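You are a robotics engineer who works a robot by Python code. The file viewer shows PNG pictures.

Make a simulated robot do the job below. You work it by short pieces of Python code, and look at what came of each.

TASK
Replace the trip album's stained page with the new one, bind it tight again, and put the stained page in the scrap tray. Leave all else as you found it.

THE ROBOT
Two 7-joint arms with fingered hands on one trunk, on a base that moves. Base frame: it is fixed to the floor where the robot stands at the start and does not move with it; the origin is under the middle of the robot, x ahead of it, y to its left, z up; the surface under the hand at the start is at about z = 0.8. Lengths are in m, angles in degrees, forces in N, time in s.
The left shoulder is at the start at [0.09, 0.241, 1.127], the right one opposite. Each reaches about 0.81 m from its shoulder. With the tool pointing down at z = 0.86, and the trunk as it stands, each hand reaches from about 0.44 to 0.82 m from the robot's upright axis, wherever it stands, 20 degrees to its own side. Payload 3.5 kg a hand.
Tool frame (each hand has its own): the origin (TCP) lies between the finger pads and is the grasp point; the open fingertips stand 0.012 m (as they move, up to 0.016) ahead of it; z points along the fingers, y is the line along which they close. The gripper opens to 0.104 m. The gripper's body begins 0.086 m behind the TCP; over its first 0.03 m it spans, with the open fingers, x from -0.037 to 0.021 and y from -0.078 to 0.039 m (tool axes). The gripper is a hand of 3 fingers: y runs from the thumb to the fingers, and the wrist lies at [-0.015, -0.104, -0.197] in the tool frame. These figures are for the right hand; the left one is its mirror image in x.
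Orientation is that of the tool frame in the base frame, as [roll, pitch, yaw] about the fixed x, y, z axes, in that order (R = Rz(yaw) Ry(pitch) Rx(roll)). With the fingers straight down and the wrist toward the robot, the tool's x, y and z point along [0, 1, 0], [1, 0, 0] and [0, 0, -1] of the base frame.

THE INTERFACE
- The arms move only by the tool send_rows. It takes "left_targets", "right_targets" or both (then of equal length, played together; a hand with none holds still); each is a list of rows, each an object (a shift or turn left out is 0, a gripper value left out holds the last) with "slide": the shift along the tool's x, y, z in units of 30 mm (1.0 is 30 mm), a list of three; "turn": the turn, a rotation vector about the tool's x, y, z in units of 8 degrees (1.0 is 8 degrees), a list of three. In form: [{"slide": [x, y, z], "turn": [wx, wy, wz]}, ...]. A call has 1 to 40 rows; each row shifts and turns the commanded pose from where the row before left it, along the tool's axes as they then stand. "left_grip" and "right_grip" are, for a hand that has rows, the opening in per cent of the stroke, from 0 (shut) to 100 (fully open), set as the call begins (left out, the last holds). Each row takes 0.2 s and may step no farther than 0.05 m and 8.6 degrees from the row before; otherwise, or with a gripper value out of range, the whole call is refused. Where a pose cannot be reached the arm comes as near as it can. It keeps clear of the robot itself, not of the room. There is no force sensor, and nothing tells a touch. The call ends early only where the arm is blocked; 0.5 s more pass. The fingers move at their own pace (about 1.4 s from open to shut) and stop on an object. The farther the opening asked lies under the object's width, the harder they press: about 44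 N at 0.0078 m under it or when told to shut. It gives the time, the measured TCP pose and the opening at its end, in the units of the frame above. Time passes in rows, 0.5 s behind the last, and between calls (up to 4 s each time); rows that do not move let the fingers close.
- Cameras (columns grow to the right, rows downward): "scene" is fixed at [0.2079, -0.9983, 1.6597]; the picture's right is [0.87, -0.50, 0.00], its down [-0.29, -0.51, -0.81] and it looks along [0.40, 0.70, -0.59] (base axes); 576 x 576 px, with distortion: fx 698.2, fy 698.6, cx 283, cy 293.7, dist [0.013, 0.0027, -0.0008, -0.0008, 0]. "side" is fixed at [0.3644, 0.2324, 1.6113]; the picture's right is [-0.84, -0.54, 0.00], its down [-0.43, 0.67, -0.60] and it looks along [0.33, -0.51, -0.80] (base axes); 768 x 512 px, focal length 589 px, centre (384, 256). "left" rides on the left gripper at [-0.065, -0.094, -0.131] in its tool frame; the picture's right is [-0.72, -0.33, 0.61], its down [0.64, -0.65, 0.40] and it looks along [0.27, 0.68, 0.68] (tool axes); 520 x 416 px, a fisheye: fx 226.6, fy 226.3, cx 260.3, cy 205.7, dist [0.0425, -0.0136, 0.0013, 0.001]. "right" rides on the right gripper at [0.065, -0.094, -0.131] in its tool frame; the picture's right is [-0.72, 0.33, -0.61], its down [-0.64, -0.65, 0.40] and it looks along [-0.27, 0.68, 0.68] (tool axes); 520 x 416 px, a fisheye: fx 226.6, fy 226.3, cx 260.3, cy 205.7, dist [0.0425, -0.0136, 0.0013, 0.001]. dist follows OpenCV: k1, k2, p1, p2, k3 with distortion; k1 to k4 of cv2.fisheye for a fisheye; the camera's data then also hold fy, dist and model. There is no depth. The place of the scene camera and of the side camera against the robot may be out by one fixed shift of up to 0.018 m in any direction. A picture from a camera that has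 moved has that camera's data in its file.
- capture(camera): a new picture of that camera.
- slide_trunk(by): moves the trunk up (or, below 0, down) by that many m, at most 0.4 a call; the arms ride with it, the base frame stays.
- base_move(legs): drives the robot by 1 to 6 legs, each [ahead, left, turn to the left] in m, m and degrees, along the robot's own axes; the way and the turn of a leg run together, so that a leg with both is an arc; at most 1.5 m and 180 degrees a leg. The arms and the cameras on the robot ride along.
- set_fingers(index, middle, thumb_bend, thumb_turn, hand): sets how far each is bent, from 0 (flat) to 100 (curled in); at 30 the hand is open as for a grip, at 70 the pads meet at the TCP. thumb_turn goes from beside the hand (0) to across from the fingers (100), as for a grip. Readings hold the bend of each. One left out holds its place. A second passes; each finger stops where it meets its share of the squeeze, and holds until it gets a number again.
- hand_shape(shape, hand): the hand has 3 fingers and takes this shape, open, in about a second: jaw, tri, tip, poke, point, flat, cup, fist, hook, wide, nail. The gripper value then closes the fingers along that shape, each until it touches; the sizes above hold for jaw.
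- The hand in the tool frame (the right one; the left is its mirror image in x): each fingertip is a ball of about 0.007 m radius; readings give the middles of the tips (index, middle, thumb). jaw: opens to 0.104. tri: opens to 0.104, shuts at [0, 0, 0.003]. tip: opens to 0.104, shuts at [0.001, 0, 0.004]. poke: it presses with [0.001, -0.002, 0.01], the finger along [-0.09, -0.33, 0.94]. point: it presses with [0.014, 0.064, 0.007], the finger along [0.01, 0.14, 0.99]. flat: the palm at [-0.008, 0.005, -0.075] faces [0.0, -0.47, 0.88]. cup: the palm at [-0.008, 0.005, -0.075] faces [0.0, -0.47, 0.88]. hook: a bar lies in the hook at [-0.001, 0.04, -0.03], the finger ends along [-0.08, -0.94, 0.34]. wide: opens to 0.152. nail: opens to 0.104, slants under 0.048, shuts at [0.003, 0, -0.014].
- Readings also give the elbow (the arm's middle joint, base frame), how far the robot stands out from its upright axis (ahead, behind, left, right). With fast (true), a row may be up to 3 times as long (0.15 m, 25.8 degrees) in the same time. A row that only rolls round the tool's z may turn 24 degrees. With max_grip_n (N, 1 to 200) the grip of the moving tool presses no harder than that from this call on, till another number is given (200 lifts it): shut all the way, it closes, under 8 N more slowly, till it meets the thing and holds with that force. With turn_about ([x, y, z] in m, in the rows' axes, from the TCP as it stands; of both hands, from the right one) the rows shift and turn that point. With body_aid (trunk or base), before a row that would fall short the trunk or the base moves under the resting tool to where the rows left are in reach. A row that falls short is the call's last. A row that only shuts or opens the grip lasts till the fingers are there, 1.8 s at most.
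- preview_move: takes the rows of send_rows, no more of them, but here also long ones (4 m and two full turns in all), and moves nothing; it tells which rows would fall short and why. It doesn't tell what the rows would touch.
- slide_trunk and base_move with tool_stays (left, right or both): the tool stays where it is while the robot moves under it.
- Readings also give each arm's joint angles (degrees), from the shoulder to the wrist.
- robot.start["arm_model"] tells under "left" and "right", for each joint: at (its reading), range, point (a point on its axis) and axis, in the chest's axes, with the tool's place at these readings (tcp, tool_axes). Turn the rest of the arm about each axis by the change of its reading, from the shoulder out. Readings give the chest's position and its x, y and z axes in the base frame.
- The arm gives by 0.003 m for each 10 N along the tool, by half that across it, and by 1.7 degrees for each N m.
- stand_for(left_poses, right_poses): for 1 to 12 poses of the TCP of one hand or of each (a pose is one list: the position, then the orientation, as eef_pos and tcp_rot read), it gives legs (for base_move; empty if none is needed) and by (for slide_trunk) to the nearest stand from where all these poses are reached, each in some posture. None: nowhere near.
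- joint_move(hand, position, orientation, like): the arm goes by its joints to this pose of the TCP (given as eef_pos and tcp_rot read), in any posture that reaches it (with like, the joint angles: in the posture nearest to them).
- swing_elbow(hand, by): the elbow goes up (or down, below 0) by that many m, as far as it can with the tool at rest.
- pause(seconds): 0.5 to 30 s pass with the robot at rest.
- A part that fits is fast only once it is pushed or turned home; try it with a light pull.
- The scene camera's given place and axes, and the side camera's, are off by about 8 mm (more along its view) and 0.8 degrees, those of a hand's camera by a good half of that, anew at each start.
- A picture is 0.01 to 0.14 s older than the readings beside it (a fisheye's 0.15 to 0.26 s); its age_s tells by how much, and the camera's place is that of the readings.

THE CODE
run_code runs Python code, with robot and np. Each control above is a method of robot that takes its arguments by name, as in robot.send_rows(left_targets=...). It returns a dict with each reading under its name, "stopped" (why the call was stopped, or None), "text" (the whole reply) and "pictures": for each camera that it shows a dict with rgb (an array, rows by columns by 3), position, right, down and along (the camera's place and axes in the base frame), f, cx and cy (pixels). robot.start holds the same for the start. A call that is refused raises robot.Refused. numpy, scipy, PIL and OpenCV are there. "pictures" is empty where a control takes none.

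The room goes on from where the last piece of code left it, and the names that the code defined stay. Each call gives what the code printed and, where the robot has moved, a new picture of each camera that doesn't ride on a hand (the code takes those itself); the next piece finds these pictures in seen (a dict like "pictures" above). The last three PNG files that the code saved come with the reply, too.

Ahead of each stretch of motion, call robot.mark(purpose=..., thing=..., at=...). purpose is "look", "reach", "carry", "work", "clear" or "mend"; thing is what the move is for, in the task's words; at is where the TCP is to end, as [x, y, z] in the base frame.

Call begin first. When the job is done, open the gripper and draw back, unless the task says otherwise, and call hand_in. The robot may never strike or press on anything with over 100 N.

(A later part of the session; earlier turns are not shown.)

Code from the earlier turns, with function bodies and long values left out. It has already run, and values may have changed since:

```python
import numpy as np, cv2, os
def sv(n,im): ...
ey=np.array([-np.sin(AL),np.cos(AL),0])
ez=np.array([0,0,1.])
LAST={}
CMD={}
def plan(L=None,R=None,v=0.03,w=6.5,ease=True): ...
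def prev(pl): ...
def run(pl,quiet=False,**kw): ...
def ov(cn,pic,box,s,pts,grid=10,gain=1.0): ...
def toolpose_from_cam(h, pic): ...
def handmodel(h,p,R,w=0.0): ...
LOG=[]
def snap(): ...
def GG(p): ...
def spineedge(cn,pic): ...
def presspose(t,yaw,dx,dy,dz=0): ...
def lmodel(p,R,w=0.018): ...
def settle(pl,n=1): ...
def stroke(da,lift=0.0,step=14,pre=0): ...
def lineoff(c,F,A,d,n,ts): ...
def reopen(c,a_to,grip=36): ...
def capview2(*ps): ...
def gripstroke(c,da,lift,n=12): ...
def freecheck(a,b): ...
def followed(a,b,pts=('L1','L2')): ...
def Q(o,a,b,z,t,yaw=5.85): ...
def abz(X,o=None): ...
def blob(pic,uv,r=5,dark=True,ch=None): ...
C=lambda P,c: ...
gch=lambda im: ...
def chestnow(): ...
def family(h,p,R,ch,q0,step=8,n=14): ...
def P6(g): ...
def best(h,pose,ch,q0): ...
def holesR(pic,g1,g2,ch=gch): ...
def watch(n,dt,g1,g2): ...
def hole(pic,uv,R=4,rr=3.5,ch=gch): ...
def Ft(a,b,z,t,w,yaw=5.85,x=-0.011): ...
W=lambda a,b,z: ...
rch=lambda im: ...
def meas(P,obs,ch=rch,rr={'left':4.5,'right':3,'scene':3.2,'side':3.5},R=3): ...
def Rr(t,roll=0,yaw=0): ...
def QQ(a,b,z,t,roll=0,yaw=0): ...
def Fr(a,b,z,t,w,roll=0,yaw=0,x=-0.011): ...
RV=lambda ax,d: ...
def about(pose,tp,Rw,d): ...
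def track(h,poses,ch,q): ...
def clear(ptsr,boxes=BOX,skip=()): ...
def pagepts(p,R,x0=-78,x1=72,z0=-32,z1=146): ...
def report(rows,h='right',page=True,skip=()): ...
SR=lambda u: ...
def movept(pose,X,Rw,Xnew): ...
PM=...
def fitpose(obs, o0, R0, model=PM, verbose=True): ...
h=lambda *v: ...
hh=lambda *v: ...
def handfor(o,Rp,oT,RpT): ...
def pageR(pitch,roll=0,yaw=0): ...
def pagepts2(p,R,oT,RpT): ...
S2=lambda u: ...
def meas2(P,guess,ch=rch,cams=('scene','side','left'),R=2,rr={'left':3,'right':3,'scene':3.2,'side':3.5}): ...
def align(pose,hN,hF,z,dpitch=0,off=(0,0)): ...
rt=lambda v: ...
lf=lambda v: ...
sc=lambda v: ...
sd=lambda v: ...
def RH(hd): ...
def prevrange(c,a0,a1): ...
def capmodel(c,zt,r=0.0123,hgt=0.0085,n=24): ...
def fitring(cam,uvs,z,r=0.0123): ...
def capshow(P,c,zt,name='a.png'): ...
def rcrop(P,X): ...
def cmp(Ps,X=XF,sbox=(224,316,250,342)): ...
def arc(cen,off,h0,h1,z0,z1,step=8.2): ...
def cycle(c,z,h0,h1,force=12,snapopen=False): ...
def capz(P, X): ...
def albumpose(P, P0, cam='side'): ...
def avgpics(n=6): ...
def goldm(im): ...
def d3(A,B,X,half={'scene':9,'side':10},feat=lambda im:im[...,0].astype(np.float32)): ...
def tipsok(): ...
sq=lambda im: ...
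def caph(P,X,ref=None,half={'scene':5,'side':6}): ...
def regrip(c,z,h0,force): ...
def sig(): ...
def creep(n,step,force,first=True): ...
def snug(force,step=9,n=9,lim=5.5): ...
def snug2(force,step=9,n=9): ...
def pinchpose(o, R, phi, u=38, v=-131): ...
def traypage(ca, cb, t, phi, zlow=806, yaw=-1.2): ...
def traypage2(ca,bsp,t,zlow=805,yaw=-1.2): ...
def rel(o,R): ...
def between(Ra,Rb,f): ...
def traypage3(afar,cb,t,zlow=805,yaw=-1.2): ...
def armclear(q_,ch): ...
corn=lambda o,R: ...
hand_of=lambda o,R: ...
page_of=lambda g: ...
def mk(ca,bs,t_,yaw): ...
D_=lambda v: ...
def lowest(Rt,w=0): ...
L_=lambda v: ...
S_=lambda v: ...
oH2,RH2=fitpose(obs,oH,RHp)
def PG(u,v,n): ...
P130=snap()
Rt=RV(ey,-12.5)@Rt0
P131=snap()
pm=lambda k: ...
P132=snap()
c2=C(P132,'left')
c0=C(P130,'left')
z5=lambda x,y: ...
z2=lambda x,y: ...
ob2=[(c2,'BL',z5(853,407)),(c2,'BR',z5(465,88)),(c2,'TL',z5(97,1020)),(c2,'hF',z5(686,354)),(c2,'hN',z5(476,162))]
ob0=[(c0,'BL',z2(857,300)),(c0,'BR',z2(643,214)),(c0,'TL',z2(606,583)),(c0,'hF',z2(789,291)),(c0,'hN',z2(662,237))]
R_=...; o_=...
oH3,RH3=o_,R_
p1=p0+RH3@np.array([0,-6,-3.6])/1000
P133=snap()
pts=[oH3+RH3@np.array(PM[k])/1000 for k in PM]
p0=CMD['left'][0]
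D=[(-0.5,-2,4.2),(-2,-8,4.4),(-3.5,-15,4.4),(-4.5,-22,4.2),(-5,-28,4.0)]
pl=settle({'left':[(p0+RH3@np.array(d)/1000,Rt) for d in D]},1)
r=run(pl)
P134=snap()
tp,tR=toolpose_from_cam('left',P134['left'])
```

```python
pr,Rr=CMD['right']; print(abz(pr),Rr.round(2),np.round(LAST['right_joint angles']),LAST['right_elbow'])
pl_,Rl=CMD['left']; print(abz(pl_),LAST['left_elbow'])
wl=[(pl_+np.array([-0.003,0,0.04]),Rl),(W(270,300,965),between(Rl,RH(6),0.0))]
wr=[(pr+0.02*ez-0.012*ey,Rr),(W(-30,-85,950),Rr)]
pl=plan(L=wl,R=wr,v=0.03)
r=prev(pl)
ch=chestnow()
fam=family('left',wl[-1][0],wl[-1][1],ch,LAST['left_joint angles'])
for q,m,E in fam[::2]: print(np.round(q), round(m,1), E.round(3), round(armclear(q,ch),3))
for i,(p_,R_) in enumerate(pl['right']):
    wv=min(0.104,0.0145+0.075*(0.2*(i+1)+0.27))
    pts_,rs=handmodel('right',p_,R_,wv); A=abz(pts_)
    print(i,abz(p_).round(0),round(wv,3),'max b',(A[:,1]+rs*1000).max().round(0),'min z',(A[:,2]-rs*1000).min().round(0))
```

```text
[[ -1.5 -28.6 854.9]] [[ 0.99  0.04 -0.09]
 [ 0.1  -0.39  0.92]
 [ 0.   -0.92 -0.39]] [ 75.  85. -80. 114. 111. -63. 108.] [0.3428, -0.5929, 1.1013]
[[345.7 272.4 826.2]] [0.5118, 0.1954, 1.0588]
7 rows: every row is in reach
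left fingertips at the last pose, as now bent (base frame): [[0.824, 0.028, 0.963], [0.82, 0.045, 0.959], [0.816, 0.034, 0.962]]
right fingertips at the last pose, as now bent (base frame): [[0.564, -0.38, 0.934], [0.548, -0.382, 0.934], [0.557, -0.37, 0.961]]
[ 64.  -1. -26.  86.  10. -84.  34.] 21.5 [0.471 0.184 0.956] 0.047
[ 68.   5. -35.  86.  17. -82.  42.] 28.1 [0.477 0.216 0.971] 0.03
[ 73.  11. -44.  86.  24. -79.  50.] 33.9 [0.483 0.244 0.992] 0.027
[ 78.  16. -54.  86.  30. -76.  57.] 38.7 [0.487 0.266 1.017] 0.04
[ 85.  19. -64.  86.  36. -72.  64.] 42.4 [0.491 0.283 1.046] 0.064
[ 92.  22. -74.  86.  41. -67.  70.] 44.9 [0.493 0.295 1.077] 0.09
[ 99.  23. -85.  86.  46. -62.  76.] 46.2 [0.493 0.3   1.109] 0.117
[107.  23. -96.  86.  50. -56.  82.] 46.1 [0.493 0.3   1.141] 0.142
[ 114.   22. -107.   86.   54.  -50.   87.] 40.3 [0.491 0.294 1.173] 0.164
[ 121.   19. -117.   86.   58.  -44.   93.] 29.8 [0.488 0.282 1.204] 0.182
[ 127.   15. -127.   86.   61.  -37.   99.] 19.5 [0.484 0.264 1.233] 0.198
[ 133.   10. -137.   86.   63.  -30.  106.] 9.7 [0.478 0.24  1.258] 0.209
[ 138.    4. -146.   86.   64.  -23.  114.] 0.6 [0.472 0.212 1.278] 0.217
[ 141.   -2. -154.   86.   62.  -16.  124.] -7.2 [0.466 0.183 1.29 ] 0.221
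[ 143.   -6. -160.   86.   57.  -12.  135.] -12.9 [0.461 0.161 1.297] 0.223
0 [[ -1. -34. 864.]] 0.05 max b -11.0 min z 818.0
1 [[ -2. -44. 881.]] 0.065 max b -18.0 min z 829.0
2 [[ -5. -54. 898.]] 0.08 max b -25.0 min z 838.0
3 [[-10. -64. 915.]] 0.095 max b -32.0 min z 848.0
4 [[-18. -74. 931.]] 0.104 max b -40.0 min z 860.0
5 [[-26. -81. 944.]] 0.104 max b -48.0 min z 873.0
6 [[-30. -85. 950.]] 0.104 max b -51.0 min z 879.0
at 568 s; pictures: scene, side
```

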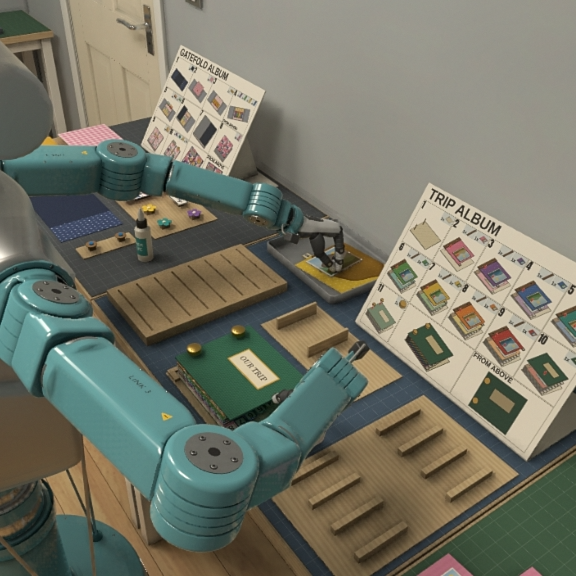

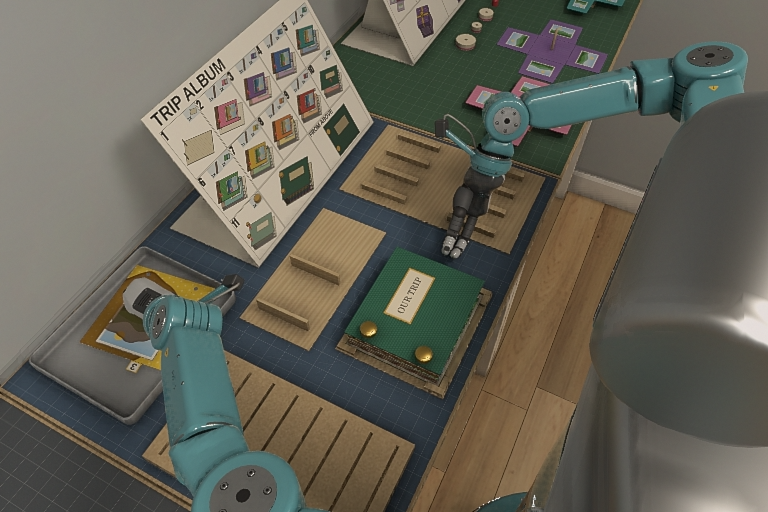

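```python
Rright=CMD['right'][1]
for wv in (0.0145,0.035):
    pts_,rs=handmodel('right',pr,Rright,wv); A=abz(pts_); A[:,2]-=rs*1000
    print(wv,A[np.argsort(A[:,2])[:14]].round(0).tolist())
g=[W(a,b,803) for a in (-20,20) for b in (-20,-40,-60,-80,-100)]
sv('s.png',ov('side',P134['side'],(340,130,560,400),4,g,grid=20,gain=1.2))
sv('r.png',cv2.resize(P134['right']['rgb'],(1040,832),interpolation=cv2.INTER_CUBIC))
```

```text
0.0145 [[-16.0, -74.0, 824.0], [-16.0, -74.0, 824.0], [-15.0, -69.0, 824.0], [-15.0, -63.0, 825.0], [-14.0, -58.0, 825.0], [-14.0, -53.0, 825.0], [-14.0, -47.0, 825.0], [-14.0, -47.0, 825.0], [-13.0, -44.0, 827.0], [4.0, -47.0, 828.0], [4.0, -47.0, 828.0], [4.0, -52.0, 828.0], [4.0, -57.0, 828.0], [4.0, -62.0, 828.0]]
0.035 [[-14.0, -51.0, 816.0], [-14.0, -51.0, 816.0], [-14.0, -56.0, 817.0], [-13.0, -48.0, 817.0], [-14.0, -61.0, 818.0], [4.0, -51.0, 818.0], [4.0, -51.0, 818.0], [-15.0, -66.0, 819.0], [-13.0, -44.0, 819.0], [4.0, -48.0, 819.0], [4.0, -56.0, 819.0], [-15.0, -71.0, 820.0], [4.0, -44.0, 820.0], [-13.0, -41.0, 820.0]]
at 568 s; pictures: s.png, r.png
```

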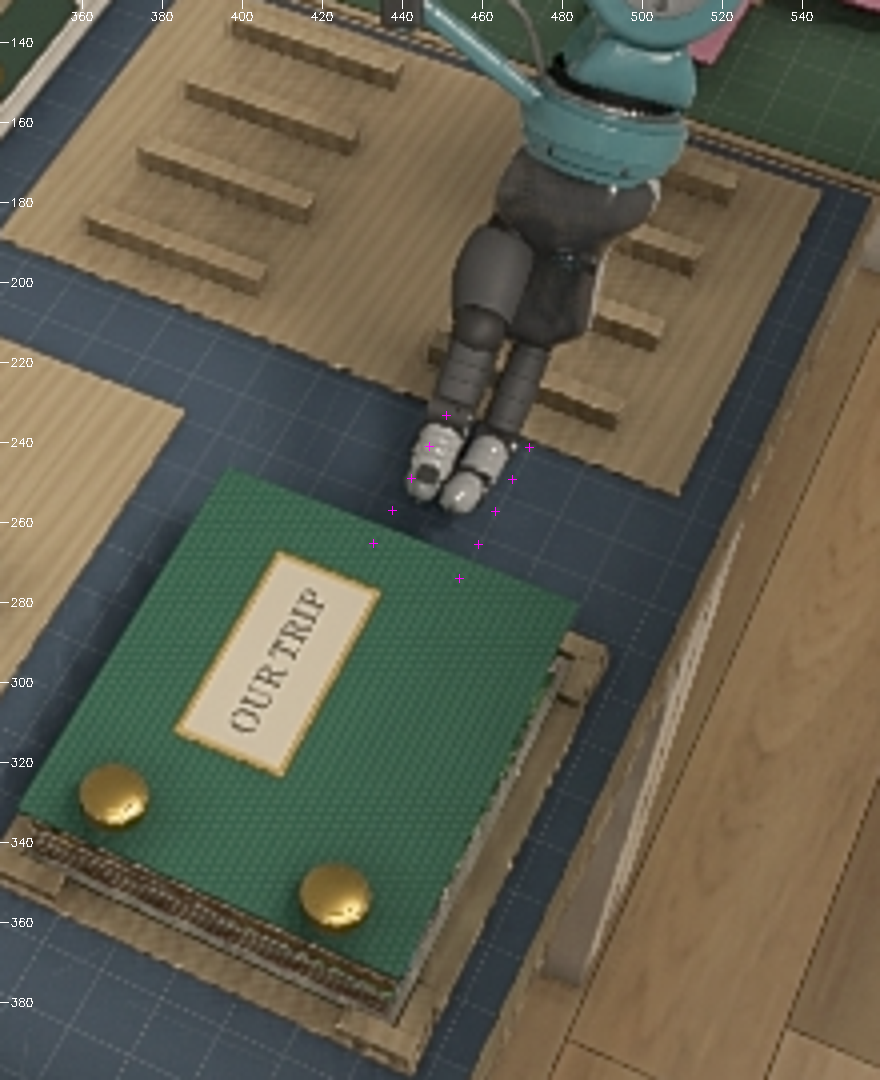

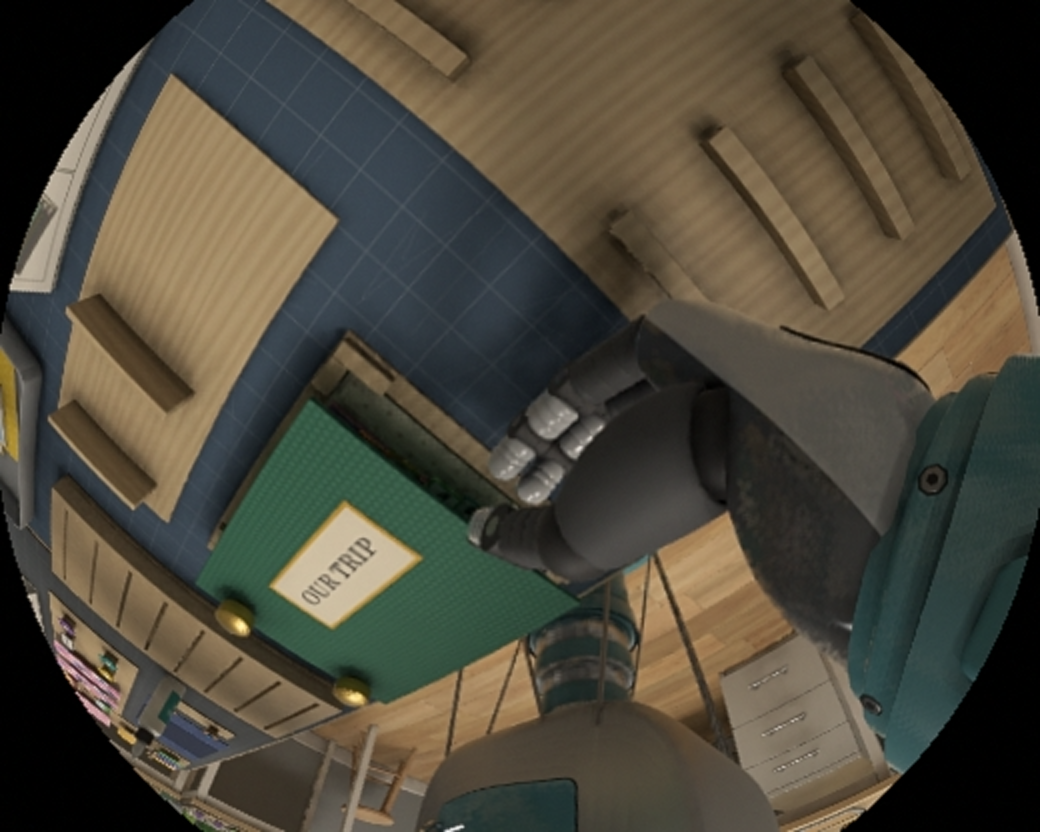

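```python
wl=[(pl_+np.array([-0.002,0,0.045]),Rl),(W(280,300,965),Rl)]
wr=[(pr+0.04*ez-0.014*ey,Rright),(W(-30,-85,955),Rright)]
pl=settle(plan(L=wl,R=wr,v=0.03),1)
r=prev(pl); assert 'every row' in r['text']
robot.mark(purpose="clear",thing="stained page and trip album",at=[float(x) for x in wl[-1][0]])
r=run(pl,left_grip=100,right_grip=100)
P135=snap()
sv('l.png',cv2.resize(P135['left']['rgb'],(1040,832),interpolation=cv2.INTER_CUBIC))
sv('r.png',cv2.resize(P135['right']['rgb'],(1040,832),interpolation=cv2.INTER_CUBIC))
st=robot.start['pictures']
sv('cmp.png',np.vstack([np.hstack([st['side']['rgb'],P135['side']['rgb']]),np.hstack([np.pad(st['scene']['rgb'],((0,0),(96,96),(0,0))),np.pad(P135['scene']['rgb'],((0,0),(96,96),(0,0)))])]))
```

```text
8 rows: every row is in reach
left fingertips at the last pose, as now bent (base frame): [[0.834, 0.029, 0.963], [0.83, 0.045, 0.959], [0.825, 0.034, 0.962]]
right fingertips at the last pose, as now bent (base frame): [[0.564, -0.38, 0.939], [0.548, -0.382, 0.939], [0.557, -0.371, 0.966]]
left pos [0.828  0.0364 0.964 ] err mm [ 1.6  0.5 -1. ] deg [ 0.   0.4 -0.2] w 0.0981 bend [31.0, 30.0, 33.0, 98.0] q [106  22 -96  82  52 -54  79]
right pos [ 0.5582 -0.3797  0.9531] err mm [ 0.9 -1.  -1.9] deg [ 0.  -0.1  0. ] w 0.0973 bend [30.0, 30.0, 35.0, 97.0] q [ 82  97 -71 113 121 -80 104]
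left cam-cmd mm [ 3.4  1.2 -0.1] [ 0.05  0.35 -0.28] | right cam-cmd mm [ 1.7 -2.5 -2.3] [-0.08  0.03  0.28] |
at 570 s; pictures: scene, side, l.png, r.png, cmp.png
```

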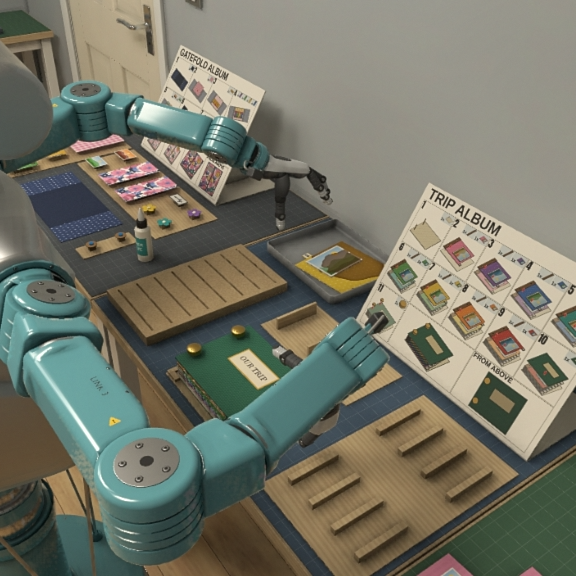

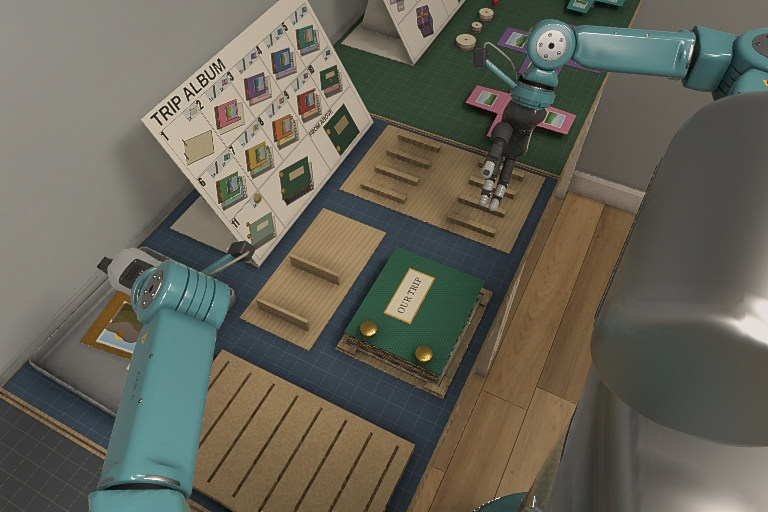

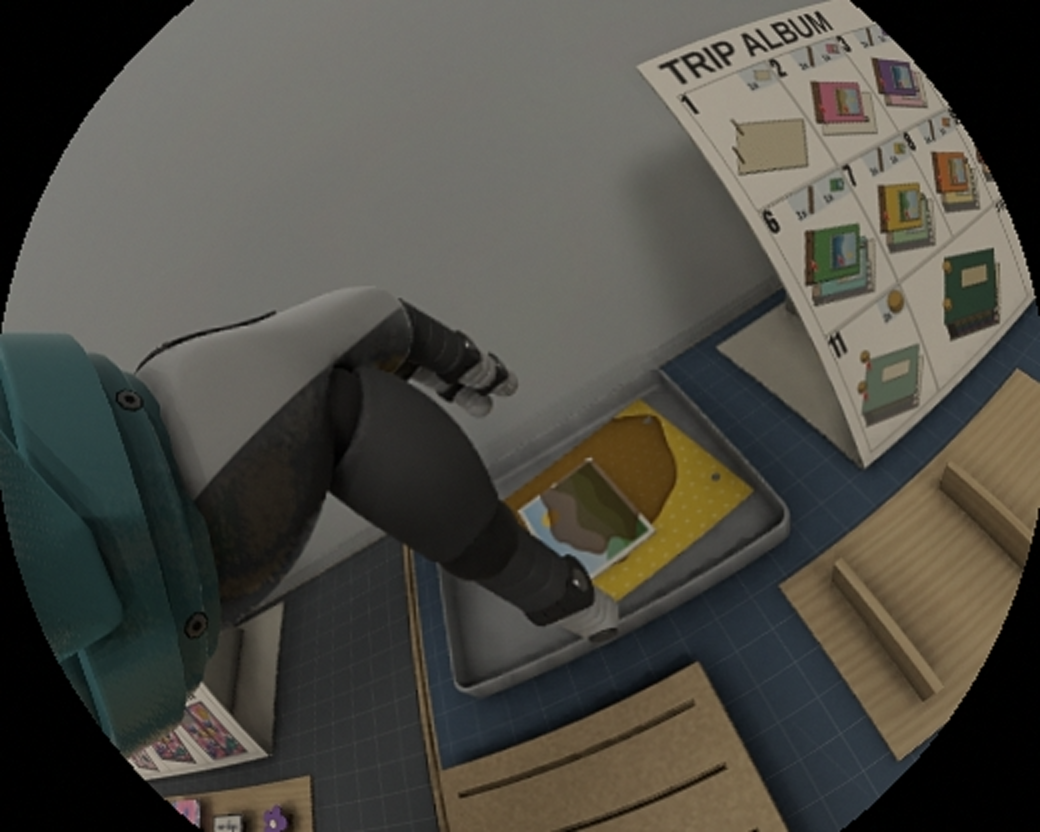

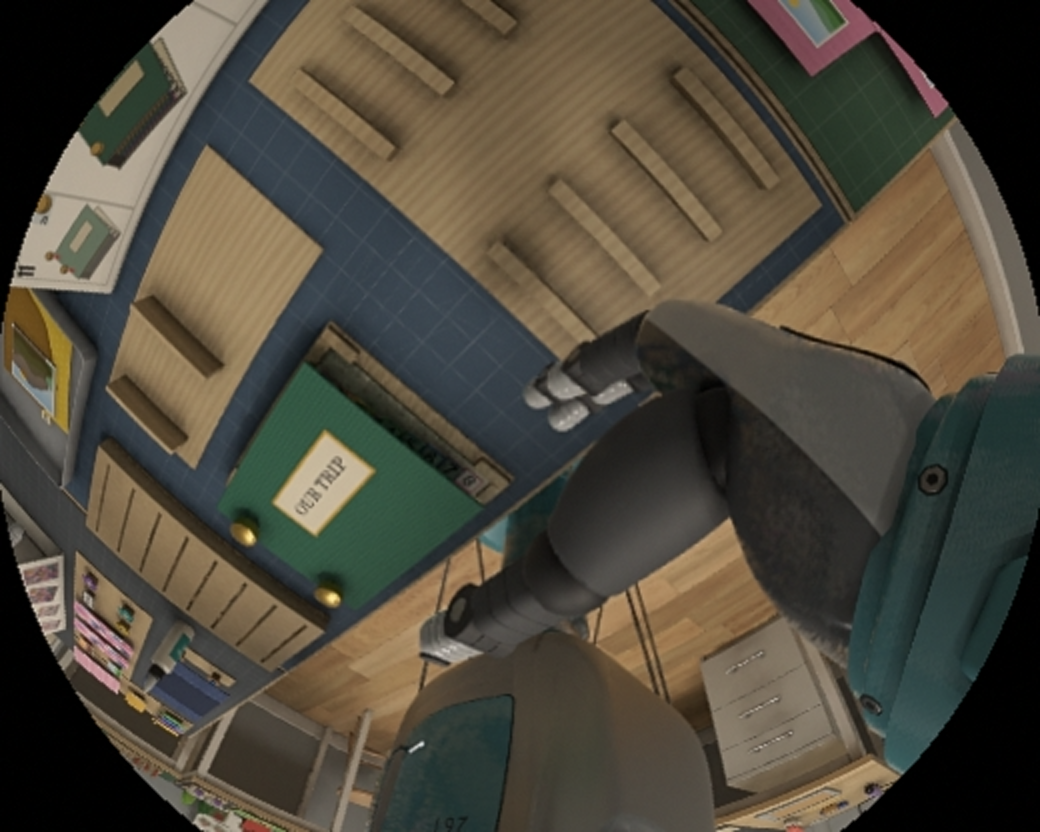

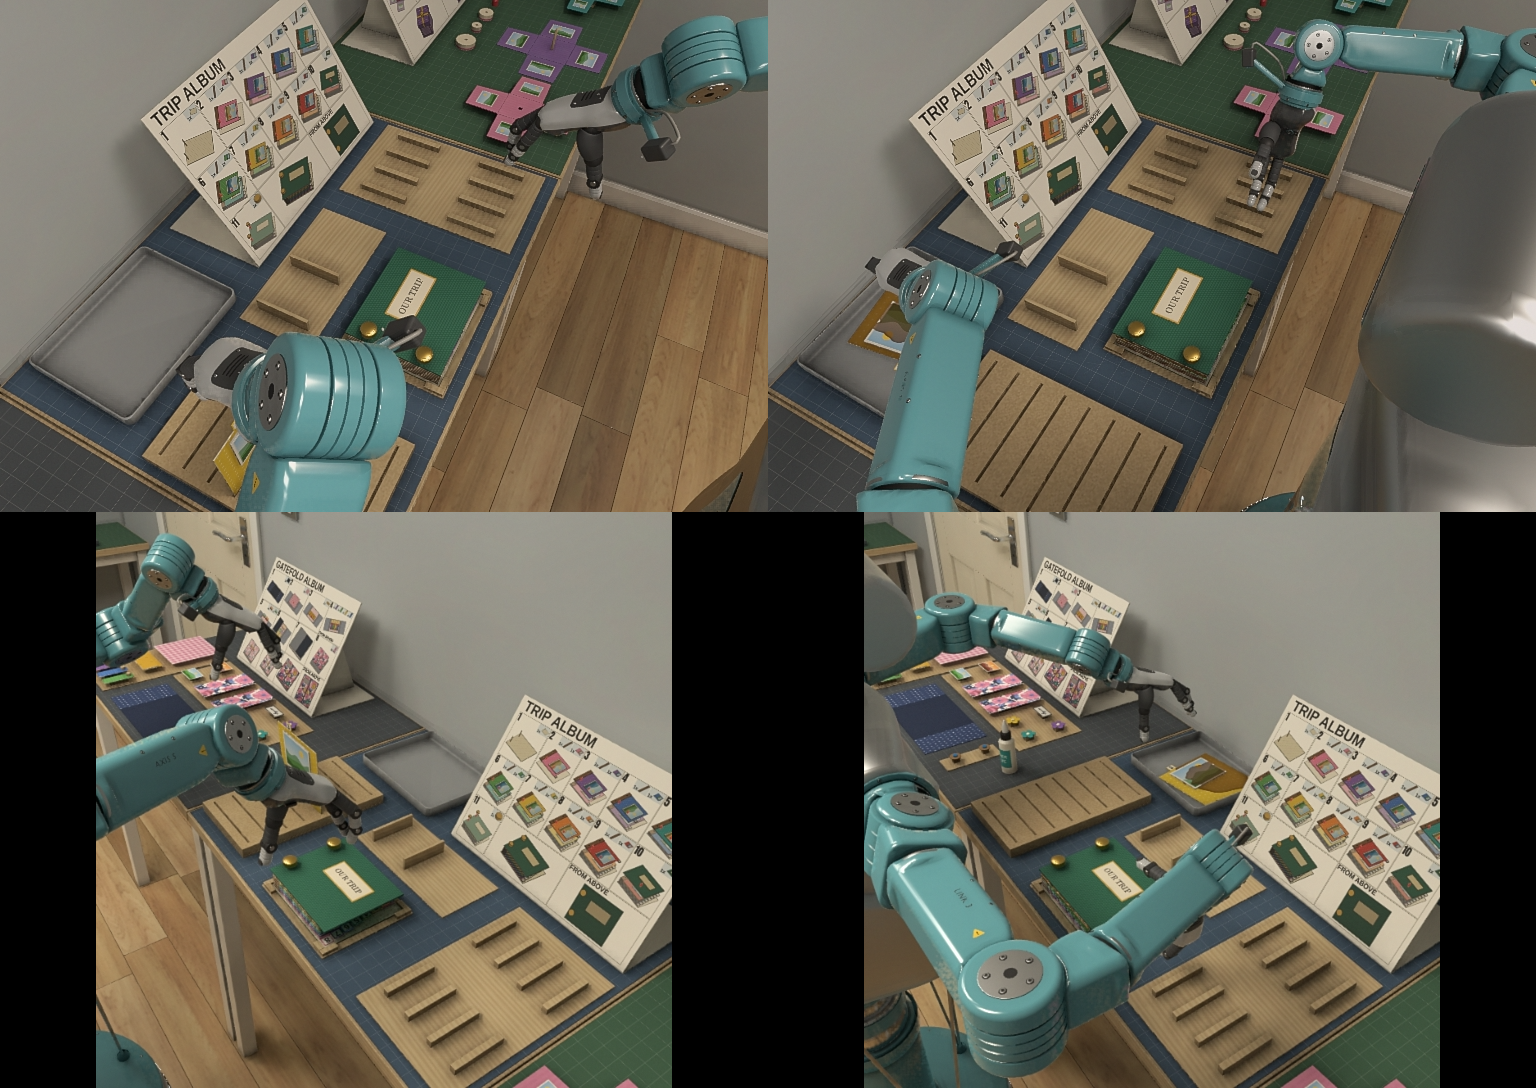

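Request:
hand_in()

```text
Handed in.
```

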